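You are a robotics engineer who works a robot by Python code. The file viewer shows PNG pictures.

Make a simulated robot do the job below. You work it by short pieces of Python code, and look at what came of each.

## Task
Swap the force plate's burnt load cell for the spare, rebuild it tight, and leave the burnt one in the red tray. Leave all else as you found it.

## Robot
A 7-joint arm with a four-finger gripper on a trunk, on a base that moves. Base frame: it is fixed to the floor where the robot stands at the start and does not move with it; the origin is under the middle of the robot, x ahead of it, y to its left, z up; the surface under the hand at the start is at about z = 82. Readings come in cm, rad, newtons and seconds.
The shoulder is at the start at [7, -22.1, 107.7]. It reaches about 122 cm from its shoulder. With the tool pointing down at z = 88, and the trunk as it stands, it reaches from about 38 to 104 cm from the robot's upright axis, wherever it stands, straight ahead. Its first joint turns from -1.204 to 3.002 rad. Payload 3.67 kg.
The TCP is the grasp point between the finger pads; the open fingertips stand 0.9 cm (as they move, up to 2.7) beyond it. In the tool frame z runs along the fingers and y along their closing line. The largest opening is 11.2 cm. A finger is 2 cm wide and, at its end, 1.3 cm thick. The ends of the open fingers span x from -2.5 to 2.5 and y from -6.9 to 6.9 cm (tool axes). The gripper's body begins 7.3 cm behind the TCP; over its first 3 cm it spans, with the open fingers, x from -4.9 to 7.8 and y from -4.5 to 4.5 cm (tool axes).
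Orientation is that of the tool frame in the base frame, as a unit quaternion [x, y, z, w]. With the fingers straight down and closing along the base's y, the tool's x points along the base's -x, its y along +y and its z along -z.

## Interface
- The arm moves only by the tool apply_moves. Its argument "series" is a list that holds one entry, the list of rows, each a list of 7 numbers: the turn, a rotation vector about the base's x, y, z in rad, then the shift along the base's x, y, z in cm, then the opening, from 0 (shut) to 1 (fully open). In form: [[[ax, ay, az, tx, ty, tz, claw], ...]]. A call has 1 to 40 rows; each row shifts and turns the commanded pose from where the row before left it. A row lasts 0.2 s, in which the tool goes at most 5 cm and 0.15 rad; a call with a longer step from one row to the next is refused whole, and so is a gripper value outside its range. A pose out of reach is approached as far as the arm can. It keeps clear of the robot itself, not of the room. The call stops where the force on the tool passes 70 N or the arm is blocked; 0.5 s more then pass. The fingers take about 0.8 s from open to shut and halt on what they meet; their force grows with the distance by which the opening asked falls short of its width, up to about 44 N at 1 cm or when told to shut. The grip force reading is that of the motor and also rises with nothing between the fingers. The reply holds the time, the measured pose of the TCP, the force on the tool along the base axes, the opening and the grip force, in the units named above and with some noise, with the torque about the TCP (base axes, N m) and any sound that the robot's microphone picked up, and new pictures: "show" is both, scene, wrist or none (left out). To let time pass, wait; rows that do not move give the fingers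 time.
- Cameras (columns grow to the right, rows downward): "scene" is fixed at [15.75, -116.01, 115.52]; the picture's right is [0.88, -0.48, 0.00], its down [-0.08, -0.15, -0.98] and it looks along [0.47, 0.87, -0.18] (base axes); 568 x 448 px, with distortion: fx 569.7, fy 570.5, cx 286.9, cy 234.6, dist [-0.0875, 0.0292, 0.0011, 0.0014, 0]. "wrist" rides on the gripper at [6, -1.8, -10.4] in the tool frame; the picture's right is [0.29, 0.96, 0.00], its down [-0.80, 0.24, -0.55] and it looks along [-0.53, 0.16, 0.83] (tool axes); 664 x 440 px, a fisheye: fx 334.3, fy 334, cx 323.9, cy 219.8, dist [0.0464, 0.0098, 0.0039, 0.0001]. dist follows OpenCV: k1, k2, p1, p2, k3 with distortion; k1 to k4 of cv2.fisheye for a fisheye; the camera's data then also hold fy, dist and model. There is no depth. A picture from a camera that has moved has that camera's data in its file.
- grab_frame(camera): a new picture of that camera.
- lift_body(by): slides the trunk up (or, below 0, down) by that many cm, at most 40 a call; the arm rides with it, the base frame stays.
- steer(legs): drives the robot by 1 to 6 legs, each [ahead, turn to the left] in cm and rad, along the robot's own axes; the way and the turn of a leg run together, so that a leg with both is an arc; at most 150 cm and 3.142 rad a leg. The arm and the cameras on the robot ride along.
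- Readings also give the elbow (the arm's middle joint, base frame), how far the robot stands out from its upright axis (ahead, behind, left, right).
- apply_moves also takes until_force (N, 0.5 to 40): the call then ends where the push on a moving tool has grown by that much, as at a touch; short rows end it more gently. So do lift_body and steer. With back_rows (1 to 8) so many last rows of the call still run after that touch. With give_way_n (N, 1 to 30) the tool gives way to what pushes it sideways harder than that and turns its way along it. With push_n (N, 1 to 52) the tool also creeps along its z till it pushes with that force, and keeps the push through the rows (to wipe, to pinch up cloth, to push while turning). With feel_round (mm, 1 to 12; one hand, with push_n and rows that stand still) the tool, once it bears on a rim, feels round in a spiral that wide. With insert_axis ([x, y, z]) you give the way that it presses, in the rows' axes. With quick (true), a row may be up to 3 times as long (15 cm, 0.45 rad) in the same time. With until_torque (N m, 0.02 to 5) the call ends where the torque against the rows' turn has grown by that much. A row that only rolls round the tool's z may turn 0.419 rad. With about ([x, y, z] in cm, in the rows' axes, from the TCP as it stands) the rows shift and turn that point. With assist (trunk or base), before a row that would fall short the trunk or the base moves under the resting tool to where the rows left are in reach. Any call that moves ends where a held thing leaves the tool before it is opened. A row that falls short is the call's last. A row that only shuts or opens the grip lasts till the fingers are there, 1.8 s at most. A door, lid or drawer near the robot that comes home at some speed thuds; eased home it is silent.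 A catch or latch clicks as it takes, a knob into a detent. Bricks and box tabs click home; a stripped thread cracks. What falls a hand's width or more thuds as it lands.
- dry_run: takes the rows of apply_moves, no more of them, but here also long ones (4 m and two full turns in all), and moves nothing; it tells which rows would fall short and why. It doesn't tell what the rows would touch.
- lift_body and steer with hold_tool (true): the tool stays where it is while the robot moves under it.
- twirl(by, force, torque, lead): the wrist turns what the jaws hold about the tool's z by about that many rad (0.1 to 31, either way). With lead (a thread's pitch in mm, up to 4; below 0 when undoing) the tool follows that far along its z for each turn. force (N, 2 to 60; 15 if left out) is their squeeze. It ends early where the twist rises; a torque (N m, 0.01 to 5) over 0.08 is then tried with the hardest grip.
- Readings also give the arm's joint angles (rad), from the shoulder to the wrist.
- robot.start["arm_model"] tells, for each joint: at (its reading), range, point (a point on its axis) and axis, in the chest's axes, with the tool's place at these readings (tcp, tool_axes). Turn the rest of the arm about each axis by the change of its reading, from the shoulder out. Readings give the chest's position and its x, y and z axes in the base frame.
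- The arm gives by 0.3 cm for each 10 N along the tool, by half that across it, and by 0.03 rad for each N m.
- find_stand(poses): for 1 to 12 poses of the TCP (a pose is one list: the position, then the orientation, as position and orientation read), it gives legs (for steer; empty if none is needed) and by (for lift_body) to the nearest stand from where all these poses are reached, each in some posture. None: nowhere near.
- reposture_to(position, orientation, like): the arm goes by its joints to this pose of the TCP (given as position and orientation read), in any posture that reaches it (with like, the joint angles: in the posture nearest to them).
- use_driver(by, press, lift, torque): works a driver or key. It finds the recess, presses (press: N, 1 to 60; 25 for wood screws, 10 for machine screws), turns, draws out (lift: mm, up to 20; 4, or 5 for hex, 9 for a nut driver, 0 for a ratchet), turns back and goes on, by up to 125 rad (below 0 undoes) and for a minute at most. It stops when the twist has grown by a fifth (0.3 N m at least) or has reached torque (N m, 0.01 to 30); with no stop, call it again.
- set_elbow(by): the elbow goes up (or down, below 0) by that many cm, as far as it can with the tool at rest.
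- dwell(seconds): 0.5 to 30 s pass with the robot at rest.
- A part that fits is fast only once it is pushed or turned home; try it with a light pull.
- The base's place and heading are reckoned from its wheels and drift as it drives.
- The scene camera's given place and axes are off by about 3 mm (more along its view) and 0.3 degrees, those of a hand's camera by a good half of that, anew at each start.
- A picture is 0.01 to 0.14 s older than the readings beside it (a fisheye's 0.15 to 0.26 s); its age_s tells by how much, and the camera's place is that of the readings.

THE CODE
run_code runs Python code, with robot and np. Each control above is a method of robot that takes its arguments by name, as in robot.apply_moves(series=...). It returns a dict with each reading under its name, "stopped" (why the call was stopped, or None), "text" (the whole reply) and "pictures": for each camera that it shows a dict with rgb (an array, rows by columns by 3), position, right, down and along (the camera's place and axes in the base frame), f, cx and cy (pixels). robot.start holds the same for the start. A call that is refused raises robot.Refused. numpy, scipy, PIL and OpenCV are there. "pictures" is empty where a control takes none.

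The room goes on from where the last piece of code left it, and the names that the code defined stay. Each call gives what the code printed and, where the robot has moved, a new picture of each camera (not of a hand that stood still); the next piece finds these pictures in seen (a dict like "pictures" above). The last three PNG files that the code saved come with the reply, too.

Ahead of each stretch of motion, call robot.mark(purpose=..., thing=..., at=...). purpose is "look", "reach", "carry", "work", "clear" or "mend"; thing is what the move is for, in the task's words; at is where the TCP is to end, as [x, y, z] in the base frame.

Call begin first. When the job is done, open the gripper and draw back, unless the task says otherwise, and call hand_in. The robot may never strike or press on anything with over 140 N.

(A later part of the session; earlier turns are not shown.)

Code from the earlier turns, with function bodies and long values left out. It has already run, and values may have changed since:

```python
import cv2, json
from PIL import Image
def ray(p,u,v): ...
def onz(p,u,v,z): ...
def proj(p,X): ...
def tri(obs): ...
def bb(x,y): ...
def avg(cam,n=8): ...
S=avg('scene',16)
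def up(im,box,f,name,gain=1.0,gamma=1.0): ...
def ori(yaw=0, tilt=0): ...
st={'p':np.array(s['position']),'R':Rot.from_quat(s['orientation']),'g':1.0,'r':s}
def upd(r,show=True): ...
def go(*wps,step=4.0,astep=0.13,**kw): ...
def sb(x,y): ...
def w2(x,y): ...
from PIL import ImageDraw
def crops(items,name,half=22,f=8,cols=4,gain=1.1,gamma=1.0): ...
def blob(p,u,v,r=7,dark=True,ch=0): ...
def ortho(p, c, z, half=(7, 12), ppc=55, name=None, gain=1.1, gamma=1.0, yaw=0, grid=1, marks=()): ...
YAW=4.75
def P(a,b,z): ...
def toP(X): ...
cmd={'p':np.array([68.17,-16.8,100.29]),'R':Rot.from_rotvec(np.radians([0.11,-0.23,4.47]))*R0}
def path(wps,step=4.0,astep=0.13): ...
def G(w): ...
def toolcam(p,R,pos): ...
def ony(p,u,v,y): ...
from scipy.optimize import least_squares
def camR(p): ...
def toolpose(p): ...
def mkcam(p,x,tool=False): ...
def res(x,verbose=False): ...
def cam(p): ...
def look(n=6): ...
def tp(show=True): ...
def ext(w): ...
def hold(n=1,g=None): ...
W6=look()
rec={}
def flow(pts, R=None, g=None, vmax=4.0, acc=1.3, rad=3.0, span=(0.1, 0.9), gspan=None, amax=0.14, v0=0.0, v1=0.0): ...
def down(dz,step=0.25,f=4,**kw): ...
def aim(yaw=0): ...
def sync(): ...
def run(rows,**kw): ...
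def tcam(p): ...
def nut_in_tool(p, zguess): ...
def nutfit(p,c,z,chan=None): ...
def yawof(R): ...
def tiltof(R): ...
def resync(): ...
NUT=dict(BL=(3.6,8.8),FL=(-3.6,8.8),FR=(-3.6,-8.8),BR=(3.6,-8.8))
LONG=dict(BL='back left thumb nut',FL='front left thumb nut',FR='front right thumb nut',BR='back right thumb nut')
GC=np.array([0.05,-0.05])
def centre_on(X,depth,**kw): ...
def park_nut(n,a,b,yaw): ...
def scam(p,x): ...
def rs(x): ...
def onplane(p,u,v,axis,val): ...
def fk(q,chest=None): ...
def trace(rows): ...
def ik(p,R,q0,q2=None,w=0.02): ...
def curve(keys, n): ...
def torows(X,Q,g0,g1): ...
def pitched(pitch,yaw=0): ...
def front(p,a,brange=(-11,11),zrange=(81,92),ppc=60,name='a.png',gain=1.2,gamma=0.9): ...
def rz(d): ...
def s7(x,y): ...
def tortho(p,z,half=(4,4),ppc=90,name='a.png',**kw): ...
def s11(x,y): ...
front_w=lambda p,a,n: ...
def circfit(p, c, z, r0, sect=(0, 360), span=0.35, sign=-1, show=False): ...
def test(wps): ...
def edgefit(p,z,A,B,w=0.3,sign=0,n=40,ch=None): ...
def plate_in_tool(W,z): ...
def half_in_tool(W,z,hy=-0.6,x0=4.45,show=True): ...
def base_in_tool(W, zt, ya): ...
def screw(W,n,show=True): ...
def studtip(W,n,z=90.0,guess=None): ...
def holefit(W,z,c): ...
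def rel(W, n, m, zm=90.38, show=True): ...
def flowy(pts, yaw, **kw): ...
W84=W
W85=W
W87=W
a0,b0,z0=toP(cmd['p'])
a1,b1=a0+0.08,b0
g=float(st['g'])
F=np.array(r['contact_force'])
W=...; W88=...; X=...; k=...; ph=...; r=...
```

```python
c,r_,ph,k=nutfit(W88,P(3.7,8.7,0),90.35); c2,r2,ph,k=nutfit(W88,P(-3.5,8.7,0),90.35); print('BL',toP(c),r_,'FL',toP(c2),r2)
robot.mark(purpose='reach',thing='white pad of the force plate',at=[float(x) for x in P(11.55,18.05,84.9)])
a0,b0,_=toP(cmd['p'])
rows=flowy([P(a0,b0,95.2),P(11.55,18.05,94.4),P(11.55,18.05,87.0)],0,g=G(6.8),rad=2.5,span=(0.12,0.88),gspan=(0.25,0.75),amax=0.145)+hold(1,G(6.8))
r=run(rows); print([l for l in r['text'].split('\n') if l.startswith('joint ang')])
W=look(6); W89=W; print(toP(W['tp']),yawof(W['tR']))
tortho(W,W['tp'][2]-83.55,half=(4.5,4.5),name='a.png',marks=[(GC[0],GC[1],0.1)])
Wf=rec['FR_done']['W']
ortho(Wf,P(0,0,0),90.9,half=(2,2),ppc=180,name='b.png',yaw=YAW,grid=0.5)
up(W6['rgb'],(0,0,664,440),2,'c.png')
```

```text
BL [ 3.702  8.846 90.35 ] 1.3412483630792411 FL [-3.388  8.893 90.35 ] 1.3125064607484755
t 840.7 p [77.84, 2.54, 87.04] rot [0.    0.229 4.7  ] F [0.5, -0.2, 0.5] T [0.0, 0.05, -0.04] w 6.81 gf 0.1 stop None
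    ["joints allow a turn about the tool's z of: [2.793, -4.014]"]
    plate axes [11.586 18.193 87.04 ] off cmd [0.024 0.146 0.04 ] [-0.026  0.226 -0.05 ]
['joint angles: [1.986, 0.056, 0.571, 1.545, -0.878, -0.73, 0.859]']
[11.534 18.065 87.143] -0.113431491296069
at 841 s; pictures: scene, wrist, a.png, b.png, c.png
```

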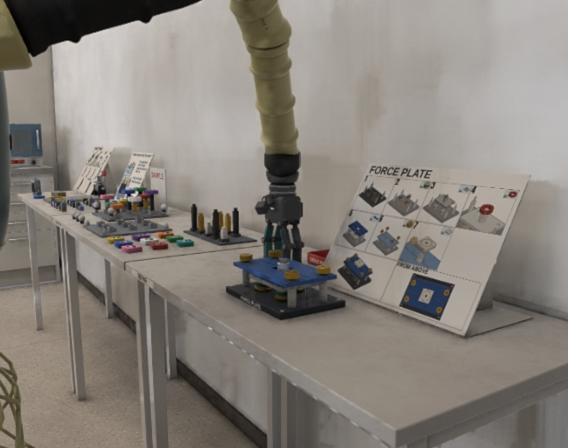

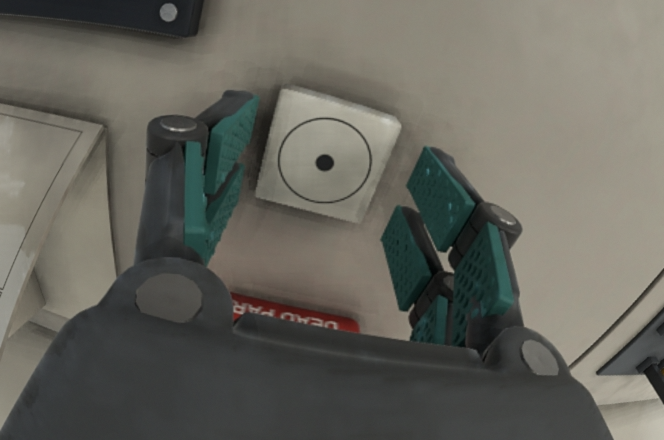

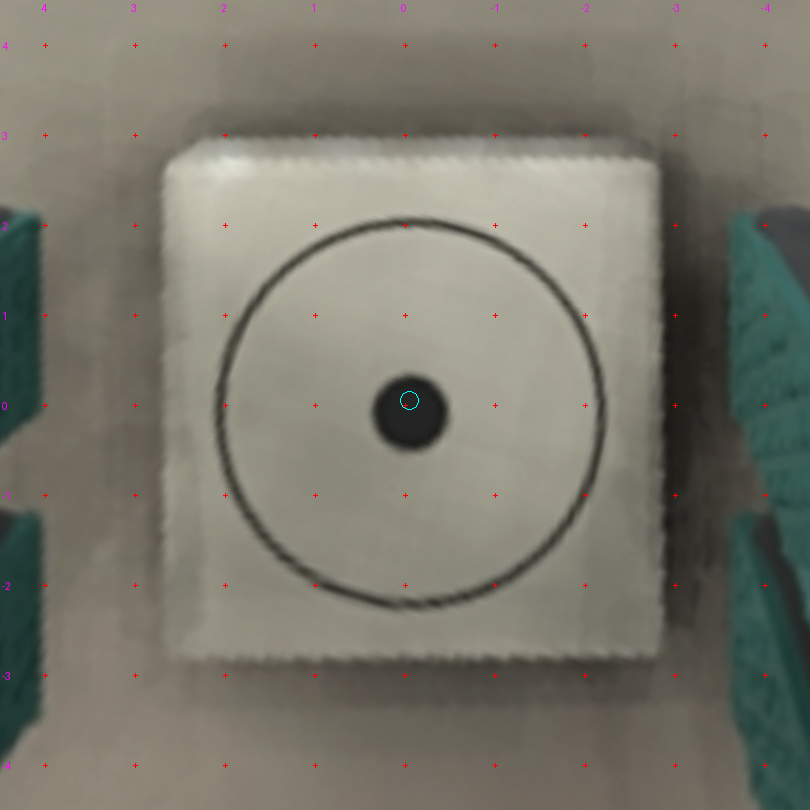

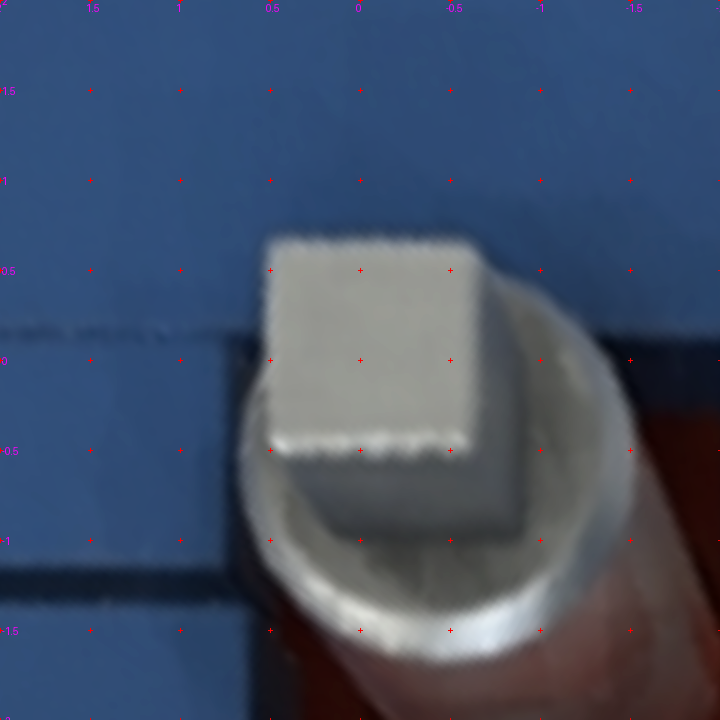

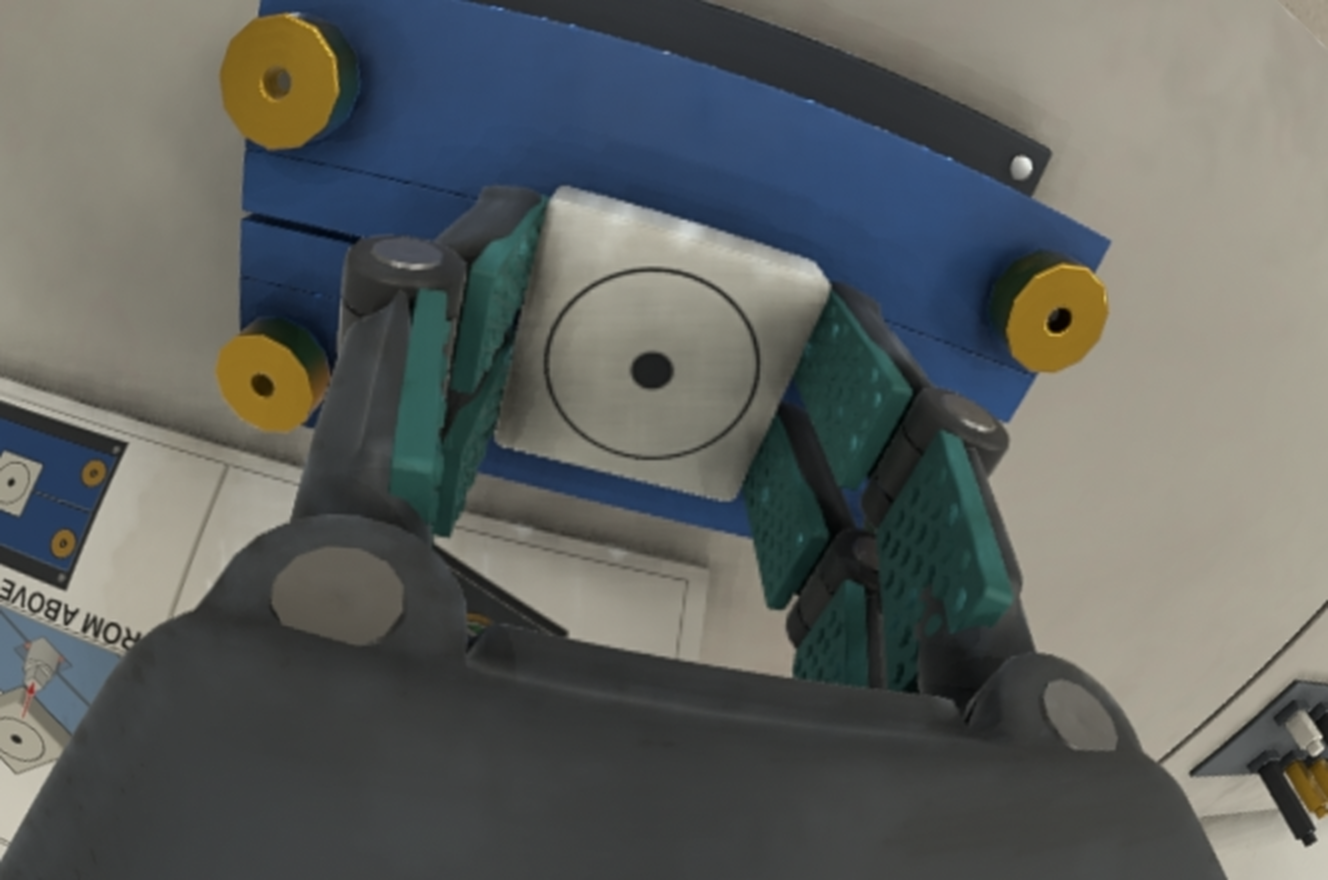

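```python
d=cmd['R'].apply([-0.08,0,0]); tgt=cmd['p']+d; tgt[2]=84.88
r=run(flow([tgt],vmax=1.2)+hold(1,G(4.6)))
W=look(4); u,v=blob(W,325,184,r=14); print('dot',u,v,'at the seat',blob(W6,325,184,r=14))
assert 5.2<r['gripper_width']<5.8 and abs(u-325)<8 and abs(v-184)<8
robot.mark(purpose='carry',thing='white pad of the force plate',at=[float(x) for x in P(0.1,0,92.8)])
a0,b0,_=toP(cmd['p'])
r=run(flow([P(a0,b0,95.2),P(0.15,-0.05,95.0),P(0.15,-0.05,94.3)],rad=4)+hold(1))
W=look(6); W90=W; print(toP(W['tp']),yawof(W['tR']))
def padrel(W,zpad):
    u,v=blob(W,325,184,r=14); D=toP(onz(W,u,v,zpad)); out={}
    for n in ['FR','FL','BR']:
        c,r_,ph,k=nutfit(W,P(*NUT[n],0),90.36); c,r_,ph,k=nutfit(W,c,90.36); out[n]=toP(c)[:2]; print('  ',n,toP(c),round(r_,3),k)
    m=0.5*(out['FR']+out['FL']); e=out['FL']-out['FR']; print('  dot',(round(u,1),round(v,1)),D,'rel. to front nuts',D[:2]-m,'span',np.hypot(*e),'yaw of nuts',np.degrees(np.arctan2(-e[0],e[1])))
    return D,m
padrel(W6,W6['tp'][2]-1.4 if 'tp' in W6 else 91.4); padrel(W,W['tp'][2]-1.4)
ortho(W,P(0,0,0),W['tp'][2]-1.4,half=(4,4),ppc=90,name='a.png',yaw=YAW)
```

```text
t 842.1 p [77.92, 2.32, 85.05] rot [-0.115  0.     4.586] F [-0.4, 0.0, 0.0] T [-0.01, -0.02, 0.01] w 5.6 gf 40.2 stop None
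    ["joints allow a turn about the tool's z of: [2.967, -4.014]"]
    plate axes [11.648 17.967 85.05 ] off cmd [ 0.025 -0.081  0.17 ] [-0.131 -0.007 -0.164]
dot 325.9846782801456 183.1119898212571 at the seat (325.63681788875215, 184.840015239435)
t 844.9 p [67.75, -16.96, 94.51] rot [-0.115  0.     4.586] F [0.9, -0.1, -0.3] T [0.01, 0.0, -0.02] w 5.6 gf 40.8 stop None
    ["joints allow a turn about the tool's z of: [3.491, -4.014]"]
    plate axes [-0.084 -0.404 94.51 ] off cmd [-0.204 -0.373  0.21 ] [-0.131 -0.007 -0.164]
[-0.09  -0.281 94.424] -0.14967743868535877
   FR [-3.636 -8.953 90.36 ] 1.358 120
   FL [-3.565  8.647 90.36 ] 1.367 120
   BR [ 3.537 -8.995 90.36 ] 1.353 120
  dot (325.6, 184.8) [ 0.1   -0.093 91.392] rel. to front nuts [3.701 0.06 ] span 17.59947948800201 yaw of nuts -0.23146174314222148
   FR [-3.666 -8.911 90.36 ] 1.349 120
   FL [-3.586  8.575 90.36 ] 1.359 120
   BR [ 3.456 -8.949 90.36 ] 1.348 120
  dot (326.2, 183.1) [-0.073 -0.284 93.024] rel. to front nuts [ 3.553 -0.116] span 17.486271673105563 yaw of nuts -0.2614511458682335
at 845 s; pictures: scene, wrist, a.png
```

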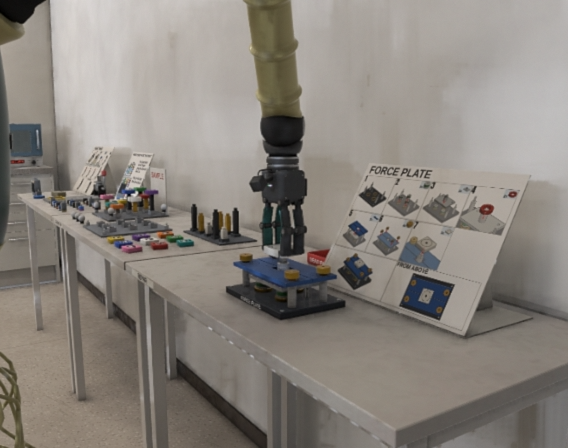

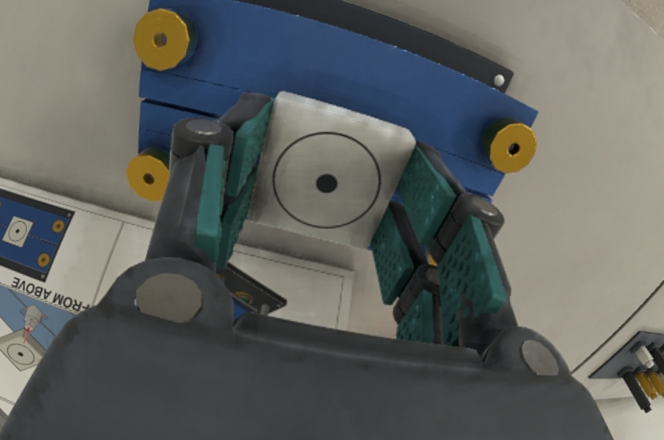

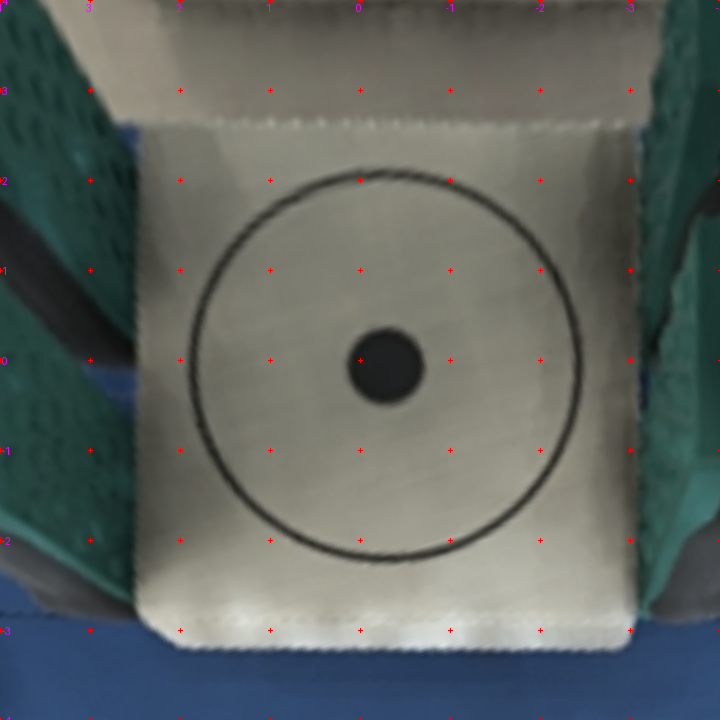

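```python
def ringfit(W,z):
    u,v=blob(W,325,184,r=14); c=onz(W,u,v,z)[:2]
    th=np.radians(np.arange(0,360,4.)); rr=np.arange(1.85,2.4,0.01)
    X=np.stack([c[0]+np.outer(np.cos(th),rr),c[1]+np.outer(np.sin(th),rr),np.full((len(th),len(rr)),z)],-1)
    q=proj(W,X.reshape(-1,3)).reshape(len(th),len(rr),2).astype(np.float32)
    im=cv2.remap(W['rgb'].astype(np.float32),q[...,0],q[...,1],cv2.INTER_CUBIC).mean(-1)
    k=cv2.GaussianBlur(im,(0,0),1.5).argmin(1); pts=c+rr[k][:,None]*np.stack([np.cos(th),np.sin(th)],1)
    ff=least_squares(lambda x:np.hypot(*(pts-x[:2]).T)-x[2],[*c,2.1],loss='cauchy',f_scale=0.02); return ff.x
print('ring radius at depth 1.4: seat',ringfit(W6,W6['tp'][2]-1.4)[2],'now',ringfit(W90,W90['tp'][2]-1.4)[2])
a0,b0,z0=toP(cmd['p'])
r=run(flow([P(a0+0.03,b0-0.03,94.0)],vmax=0.5)+hold(1))
W=look(6); W91=W; print(toP(W['tp']),yawof(W['tR'])); padrel(W,W['tp'][2]-1.4)
```

```text
ring radius at depth 1.4: seat 2.1384962194521715 now 2.1385219392779544
t 845.3 p [67.9, -16.82, 94.23] rot [-0.115  0.115  4.586] F [0.0, 0.3, 0.2] T [0.01, -0.03, 0.03] w 5.6 gf 40.8 stop None
    ["joints allow a turn about the tool's z of: [3.491, -4.014]"]
    plate axes [ 0.077 -0.277 94.23 ] off cmd [-0.086 -0.205  0.23 ] [-0.136  0.107 -0.164]
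[ 0.047 -0.204 94.185] -0.07253410483471612
   FR [-3.564 -8.816 90.36 ] 1.341 120
   FL [-3.515  8.57  90.36 ] 1.35 120
   BR [ 3.508 -8.84  90.36 ] 1.334 120
  dot (326.2, 183.1) [ 0.062 -0.207 92.785] rel. to front nuts [ 3.601 -0.084] span 17.386168775060405 yaw of nuts -0.15969751977106972
at 845 s; pictures: scene, wrist
```

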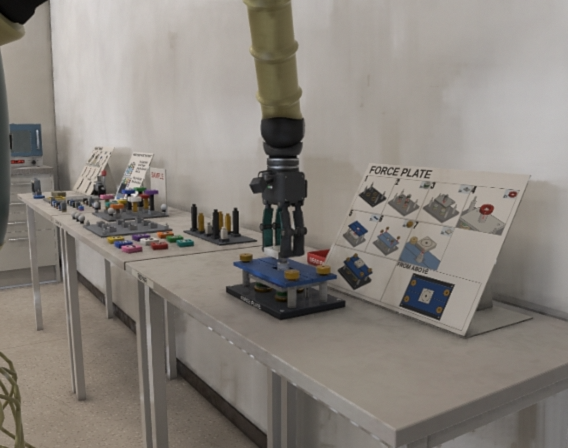

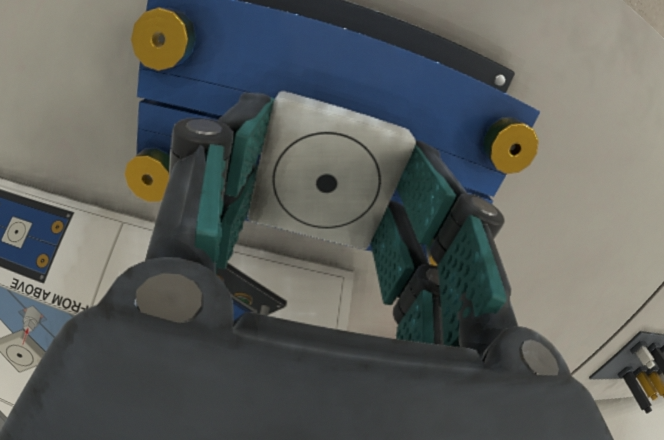

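```python
a0,b0,z0=toP(cmd['p']); a1,b1=a0+0.19,b0+0.11
r=go((P(a1,b1,93.9),None,None,0.15),(P(a1,b1,92.6),None,None,0.13),until_force=6)
W=look(6); W92=W; print(toP(W['tp']),yawof(W['tR'])); padrel(W,W['tp'][2]-1.4)
S92=avg('scene',8); up(S92['rgb'],(215,225,355,325),8,'a.png')
```

```text
t 848.6 p [68.15, -16.66, 92.76] rot [-0.229  0.115  4.357] F [-4.0, -2.1, 0.1] T [-0.13, 0.06, -0.03] w 5.6 gf 41.0 stop stopped in row 12: the force on the tool changed by as much as was asked; the commanded pose now lies on the row's line, as far along as the tool got
    ["joints allow a turn about the tool's z of: [3.491, -4.014]", 'heard: snap', "stopped in row 12: the force on the tool changed by as much as was asked; the commanded pose now lies on the row's line, as far along as the tool got"]
    plate axes [ 0.34  -0.139 92.76 ] off cmd [-0.016 -0.171  0.   ] [-0.25   0.102 -0.393]
[ 0.182 -0.064 92.77 ] -0.22004949475197577
   FR [-3.606 -8.837 90.36 ] 1.35 120
   FL [-3.528  8.719 90.36 ] 1.364 120
   BR [ 3.531 -8.876 90.36 ] 1.349 120
  dot (326.2, 183.1) [ 0.195 -0.072 91.37 ] rel. to front nuts [ 3.761 -0.013] span 17.556143712572165 yaw of nuts -0.25320653410845645
at 849 s; pictures: scene, wrist, a.png
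```

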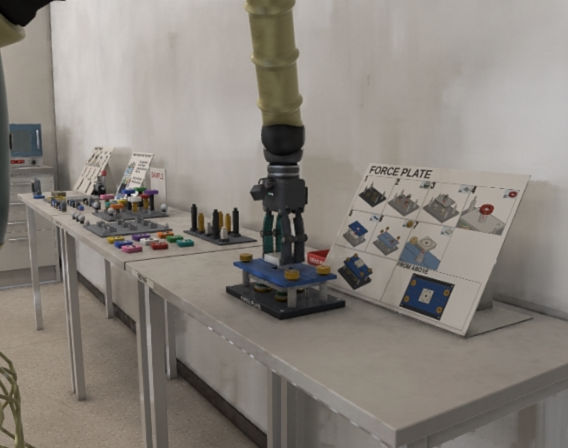

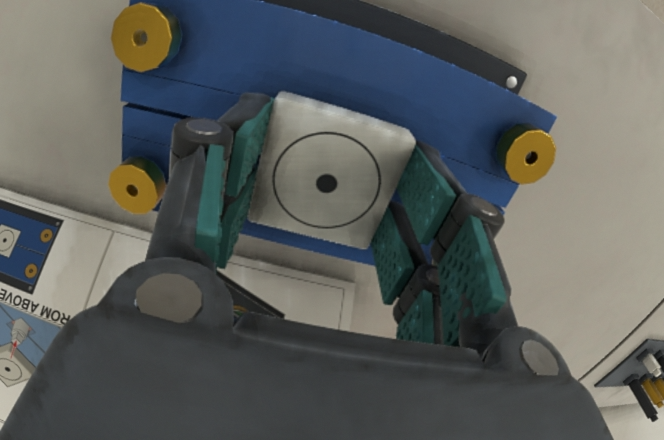

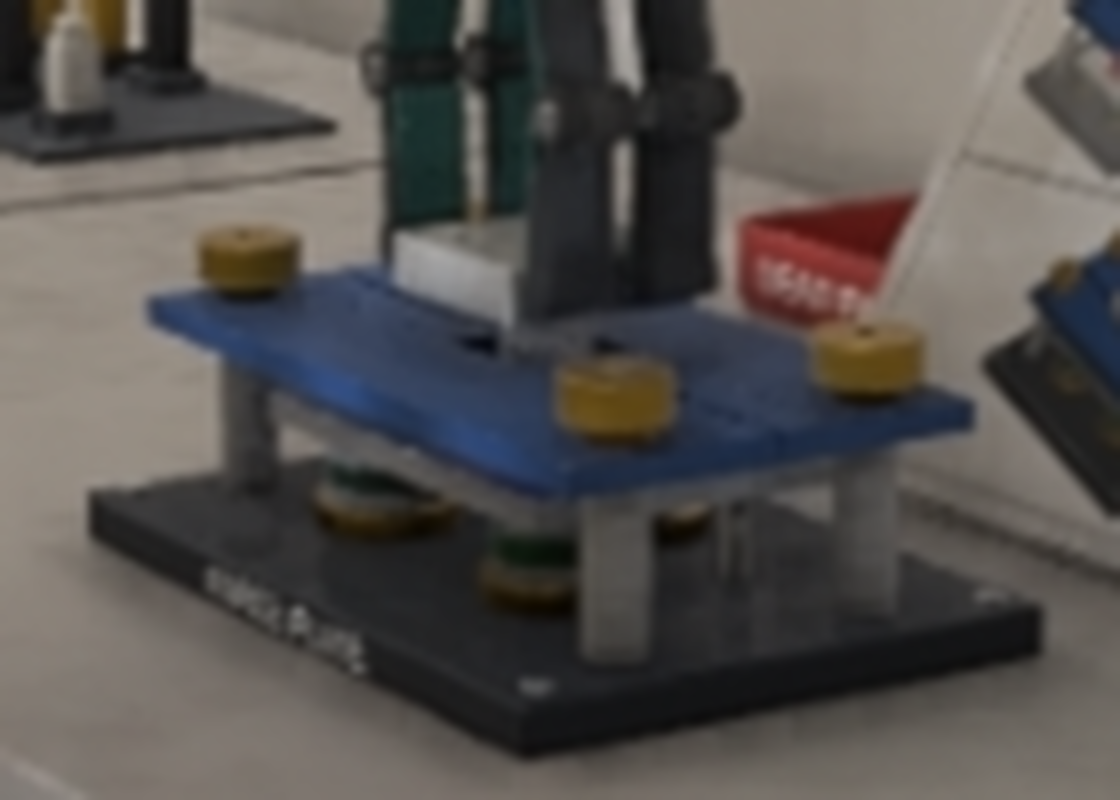

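```python
robot.mark(purpose='work',thing='white pad of the force plate',at=[float(x) for x in P(0.2,-0.05,92.7)])
g=float(st['g'])
r=run([[0,0,0,-0.05,-0.03,-0.1,g]]+[[0,0,0,0,0,-0.1,g]]*2+hold(2))
zpress=cmd['p'][2]; print('mean',r.get('mean_force'))
r=run([[0,0,0,0,0,0.15,g]]*2+[[0,0,0,0,0,0.07,g]]*2+hold(3))
W=look(4); padrel(W,W['tp'][2]-1.4)
```

```text
t 849.7 p [68.13, -16.65, 92.74] rot [-0.115  0.115  4.357] F [-5.2, -0.2, 9.2] T [-0.12, 0.08, 0.04] w 5.6 gf 40.9 stop None
    ['mean force: [-5.07, -0.76, 8.09]', "joints allow a turn about the tool's z of: [3.491, -4.014]"]
    plate axes [ 0.321 -0.127 92.74 ] off cmd [ 0.014 -0.131  0.28 ] [-0.136  0.107 -0.393]
mean None
t 851.2 p [68.16, -16.67, 92.77] rot [0.    0.344 4.586] F [-3.8, -0.1, -0.2] T [-0.01, 0.16, 0.0] w 5.6 gf 41.4 stop None
    ['mean force: [-4.27, -0.28, -0.79]', "joints allow a turn about the tool's z of: [3.491, -4.014]"]
    plate axes [ 0.349 -0.149 92.77 ] off cmd [ 0.044 -0.151 -0.13 ] [-0.031  0.341 -0.164]
   FR [-3.558 -8.907 90.36 ] 1.349 120
   FL [-3.519  8.615 90.36 ] 1.36 120
   BR [ 3.569 -8.933 90.36 ] 1.349 120
  dot (326.2, 183.1) [ 0.236 -0.137 91.357] rel. to front nuts [3.774 0.009] span 17.522928624562685 yaw of nuts -0.12650466593752321
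at 851 s; pictures: scene, wrist
```

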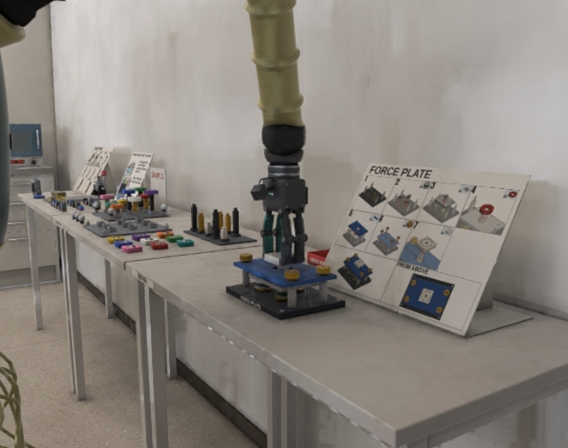

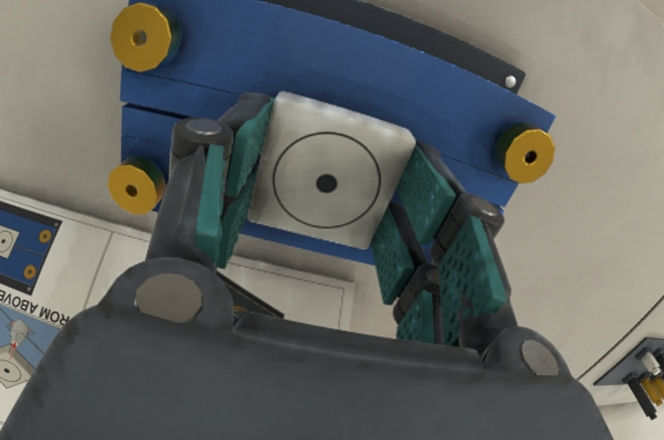

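```python
z1=cmd['p'][2]
r=run([[0,0,0,-0.04,0,0.06,g]]+[[0,0,0,0,0,0.05,g]]+hold(3))
W=look(4); padrel(W,W['tp'][2]-1.4)
```

```text
t 852.3 p [68.15, -16.65, 92.8] rot [0.    0.344 4.586] F [-3.2, -0.5, -3.0] T [-0.05, 0.2, -0.02] w 5.6 gf 40.6 stop None
    ['mean force: [-2.54, -0.65, -3.9]', "joints allow a turn about the tool's z of: [3.491, -4.014]"]
    plate axes [ 0.341 -0.129 92.8  ] off cmd [ 0.074 -0.131 -0.21 ] [-0.031  0.341 -0.164]
   FR [-3.563 -8.91  90.36 ] 1.348 120
   FL [-3.526  8.611 90.36 ] 1.36 120
   BR [ 3.562 -8.933 90.36 ] 1.349 120
  dot (326.2, 183.1) [ 0.228 -0.115 91.392] rel. to front nuts [3.772 0.034] span 17.521171588726343 yaw of nuts -0.1194942093788291
at 852 s; pictures: scene, wrist
```

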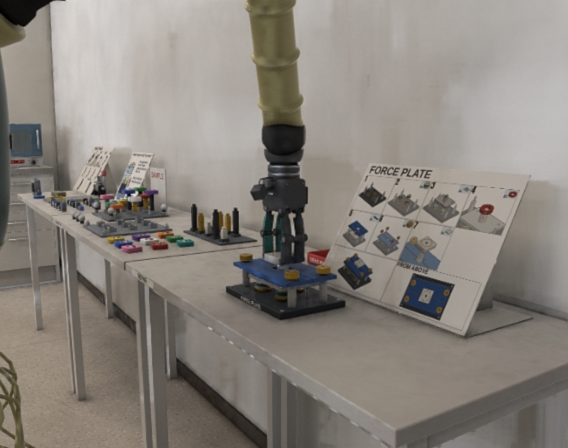

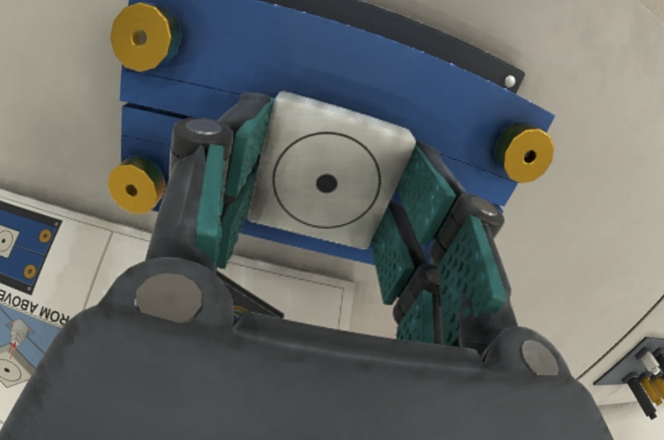

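```python
robot.mark(purpose='clear',thing='force plate',at=[float(x) for x in P(-8,0,106)])
r=run([[0,0,0,0,0,-0.15,g]]+hold(1,G(7.4)))
a0,b0,z0=toP(cmd['p'])
r=run(flow([P(a0,b0,100),P(-8,0,106)],g=1.0,rad=4,gspan=(0.25,0.9))+hold(1,1.0))
W=look(6); W93=W; S93=avg('scene',10)
up(S93['rgb'],(215,225,355,325),8,'a.png'); up(W['rgb'],(0,0,664,440),2,'b.png')
dd=np.abs(S93['rgb'].astype(float)-S['rgb'].astype(float)).max(-1)
Image.fromarray(np.clip(dd*4,0,255).astype(np.uint8)).resize((1136,896)).save('c.png')
```

```text
t 853.1 p [68.06, -16.58, 92.76] rot [0.115 0.344 4.586] F [-0.8, -0.3, 0.1] T [0.0, 0.0, -0.01] w 7.44 gf 0.1 stop None
    ["joints allow a turn about the tool's z of: [3.491, -4.014]"]
    plate axes [ 0.257 -0.051 92.76 ] off cmd [-0.016 -0.061 -0.1  ] [ 0.084  0.346 -0.164]
t 854.8 p [59.66, -17.05, 105.85] rot [ 0.229 -0.459  4.471] F [0.0, 0.7, 0.4] T [0.02, 0.0, -0.04] w 11.21 gf 0.1 stop None
    ["joints allow a turn about the tool's z of: [3.316, -4.014]"]
    plate axes [ -8.153   0.176 105.85 ] off cmd [-0.167  0.162 -0.15 ] [ 0.232 -0.451 -0.279]
at 855 s; pictures: scene, wrist, a.png, b.png, c.png
```

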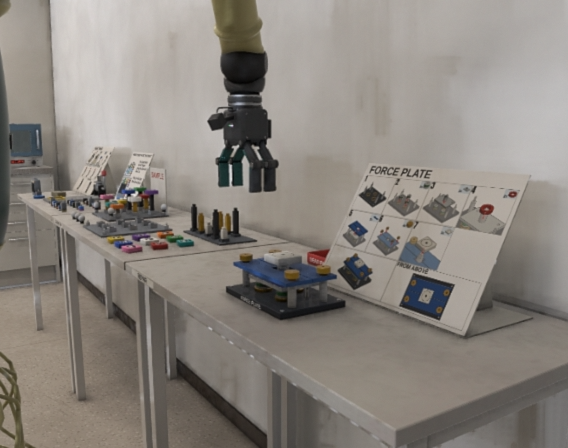

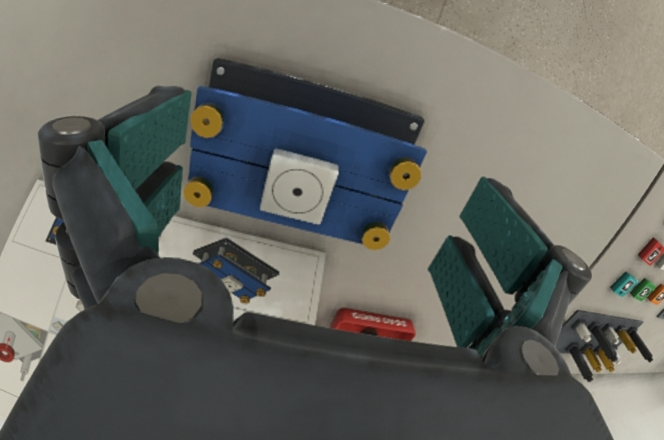

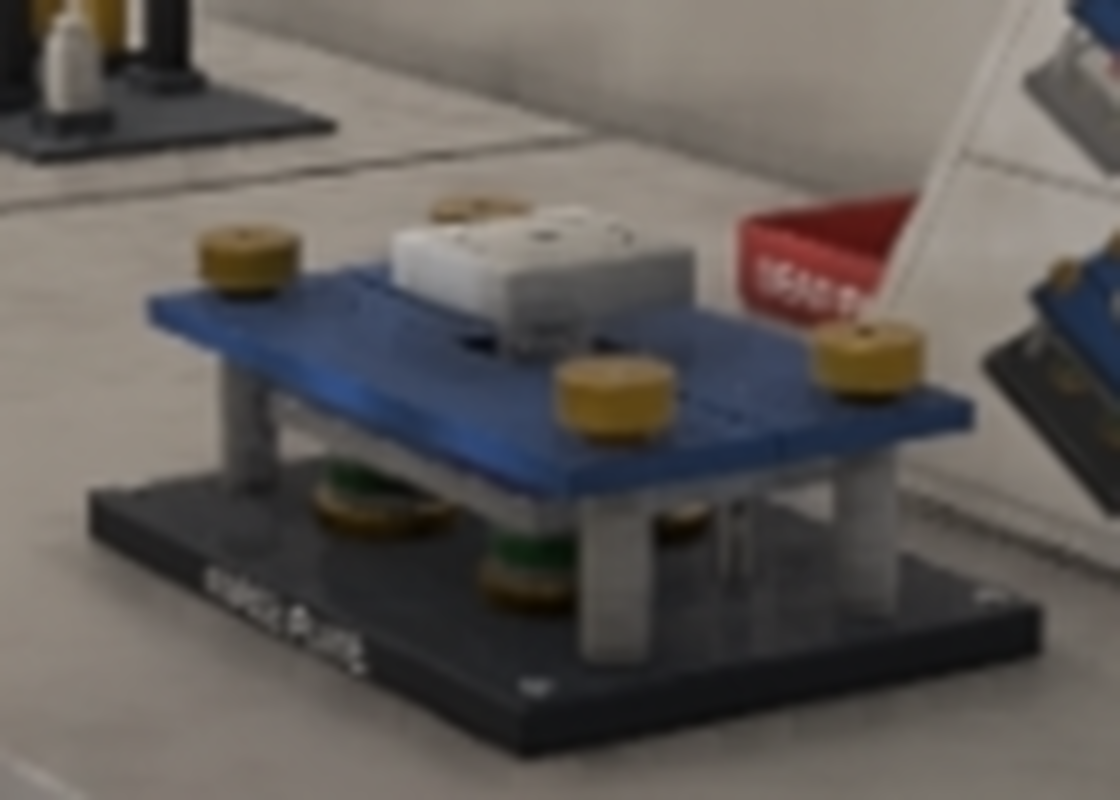

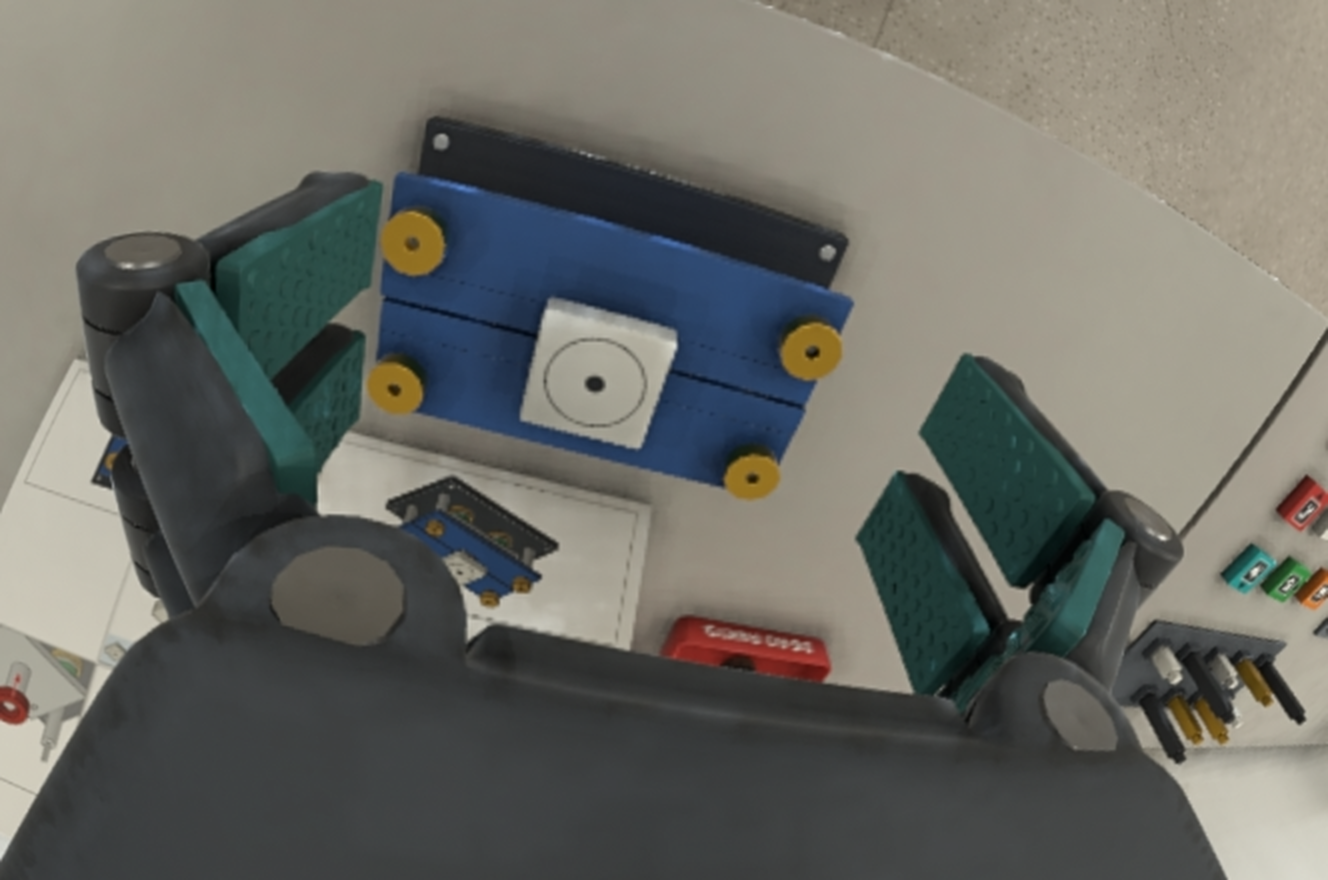

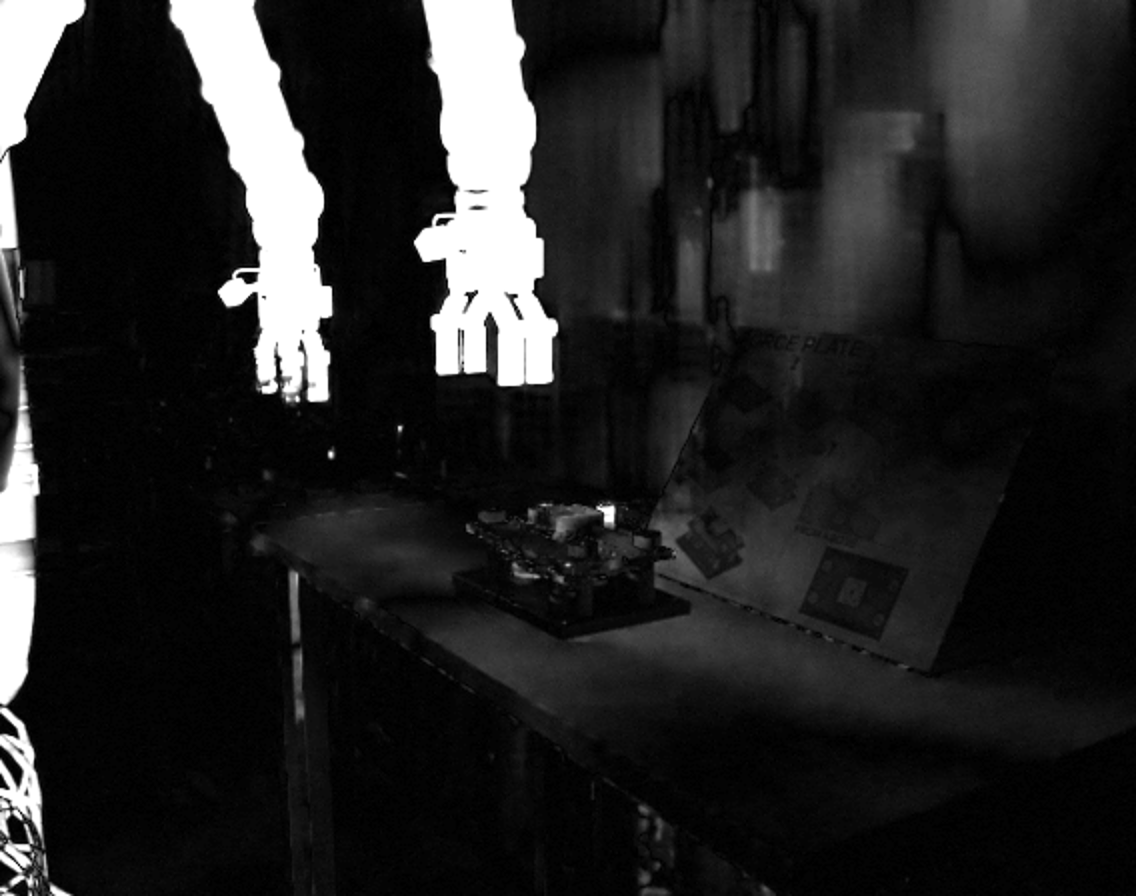

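```python
from scipy.ndimage import shift as ndshift
def vshift(box,f):
    x0,y0,x1,y1=box; A=f(S['rgb'].astype(float)); B=f(S93['rgb'].astype(float)); best=[]
    for dy in np.arange(-1.5,1.51,0.05):
        for dx in np.arange(-1,1.01,0.1):
            b=ndshift(B[y0-4:y1+4,x0-4:x1+4],(dy,dx),order=1)[4:-4,4:-4]; a=A[y0:y1,x0:x1]
            best.append((np.corrcoef(a.ravel(),b.ravel())[0,1],dy,dx))
    c,dy,dx=max(best); return round(c,3),'higher by cm',round(dy*0.19,3),'px sideways',round(-dx,1)
ye=lambda im: im[...,0]-im[...,2]
for n,box in [('FL',(238,251,254,264)),('BL',(267,247,279,253)),('FR',(283,267,301,282)),('BR',(316,263,332,277))]: print(n,vshift(box,ye))
print('pad',vshift((263,252,280,268),lambda im:im[...,0]))
print('tray',vshift((306,248,330,264),lambda im:im[...,0]-im[...,1]))
up(W87['rgb'],(30,200,190,330),6,'a.png'); up(W84['rgb'],(0,150,120,300),6,'b.png')
```

```text
FL (np.float64(0.998), 'higher by cm', np.float64(-0.047), 'px sideways', np.float64(0.1))
BL (np.float64(0.969), 'higher by cm', np.float64(0.086), 'px sideways', np.float64(0.1))
FR (np.float64(0.998), 'higher by cm', np.float64(-0.009), 'px sideways', np.float64(0.1))
BR (np.float64(0.995), 'higher by cm', np.float64(-0.019), 'px sideways', np.float64(-0.4))
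pad (np.float64(0.983), 'higher by cm', np.float64(0.019), 'px sideways', np.float64(-0.1))
tray (np.float64(0.998), 'higher by cm', np.float64(-0.009), 'px sideways', np.float64(-0.1))
at 855 s; pictures: a.png, b.png
```

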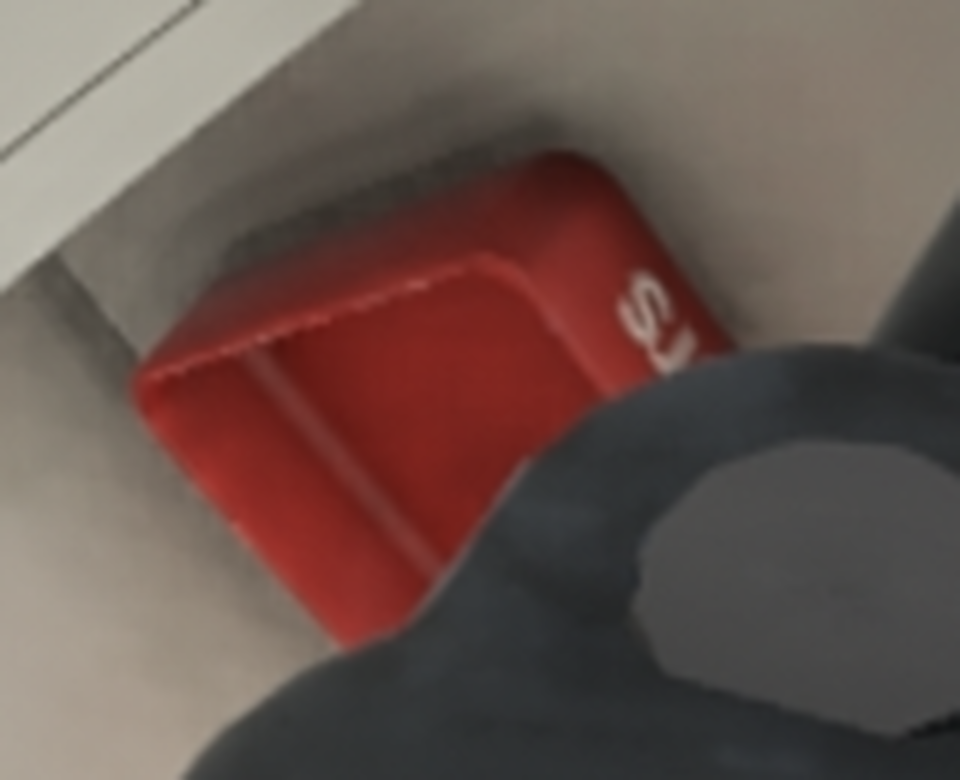

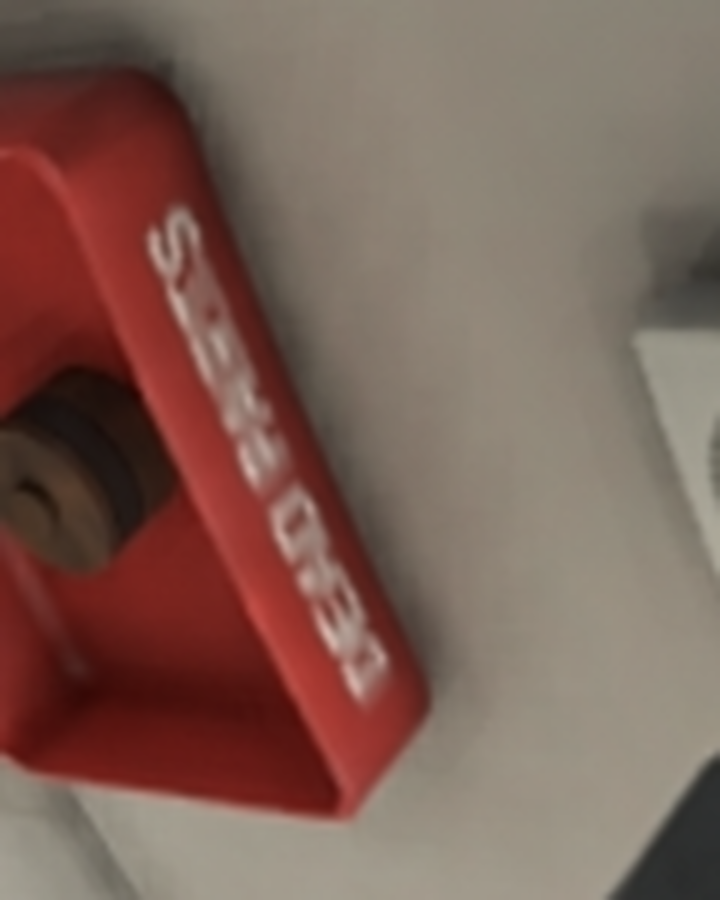

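```python
ims=[]
for nm,Wx in [('FR',rec['FR_done']['W']),('FL',W85),('BL',W88)]:
    X,ph,k=nut_in_tool(Wx,1.4); T=tcam(Wx); print(nm,X)
    im=ortho(T,X[:2],X[2],half=(0.6,0.6),ppc=330,gain=1.0)
    a=im.astype(float); b=a[...,2]; b=np.clip((b-np.percentile(b,1))/(np.percentile(b,99.8)-np.percentile(b,1)),0,1)*255
    im=np.concatenate([np.clip(a*1.8,0,255),np.repeat(b[...,None],3,-1)],0).astype(np.uint8)
    I=Image.fromarray(im); d=ImageDraw.Draw(I)
    for off in (0,396):
        for t in np.arange(-0.4,0.41,0.1): d.line([0,off+198-t*330,14,off+198-t*330],fill=(255,0,0))
        d.line([190,off+198,206,off+198],fill=(255,0,0))
    d.text((20,4),nm,fill=(255,0,255)); ims.append(np.array(I))
Image.fromarray(np.concatenate(ims,1)).save('a.png')
for n in NUT:
    c,r_,ph,k=nutfit(W93,P(*NUT[n],0),90.36); c,r_,ph,k=nutfit(W93,c,90.36); print(n,toP(c),round(r_,3),k)
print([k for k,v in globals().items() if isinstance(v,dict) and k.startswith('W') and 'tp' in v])
```

```text
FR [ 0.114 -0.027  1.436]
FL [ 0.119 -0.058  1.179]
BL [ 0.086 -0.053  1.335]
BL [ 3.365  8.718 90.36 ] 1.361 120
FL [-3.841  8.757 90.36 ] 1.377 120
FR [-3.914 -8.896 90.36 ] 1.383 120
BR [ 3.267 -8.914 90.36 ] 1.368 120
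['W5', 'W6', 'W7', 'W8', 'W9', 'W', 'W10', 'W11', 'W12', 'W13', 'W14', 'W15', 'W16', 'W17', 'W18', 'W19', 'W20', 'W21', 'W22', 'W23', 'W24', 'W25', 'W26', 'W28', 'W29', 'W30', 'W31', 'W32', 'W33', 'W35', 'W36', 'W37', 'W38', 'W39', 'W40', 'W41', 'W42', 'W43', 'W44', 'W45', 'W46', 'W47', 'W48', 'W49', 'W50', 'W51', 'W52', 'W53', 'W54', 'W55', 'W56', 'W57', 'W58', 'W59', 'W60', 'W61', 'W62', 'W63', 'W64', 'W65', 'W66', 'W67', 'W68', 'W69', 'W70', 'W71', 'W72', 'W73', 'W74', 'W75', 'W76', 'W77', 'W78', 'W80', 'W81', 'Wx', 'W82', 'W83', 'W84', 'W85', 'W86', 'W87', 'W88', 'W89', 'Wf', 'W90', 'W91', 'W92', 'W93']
at 855 s; pictures: a.png
```

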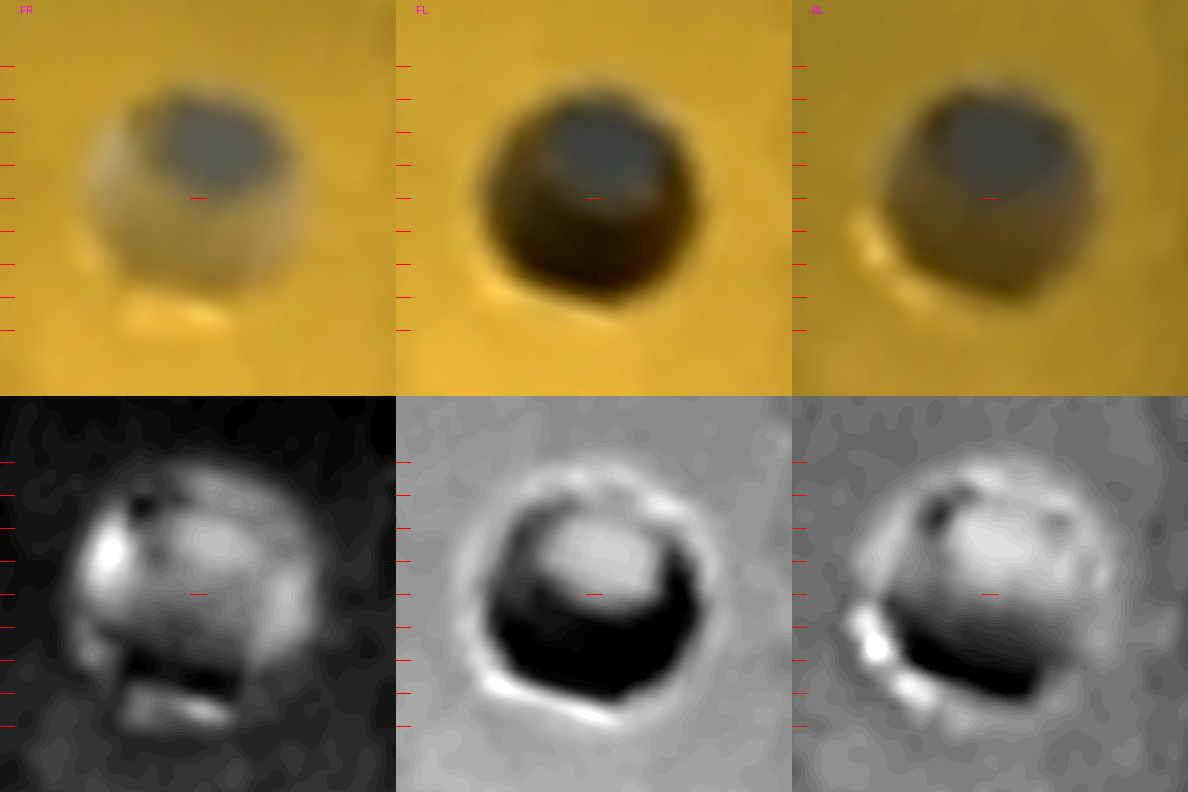

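Request:
hand_in()

```text
Handed in.
```

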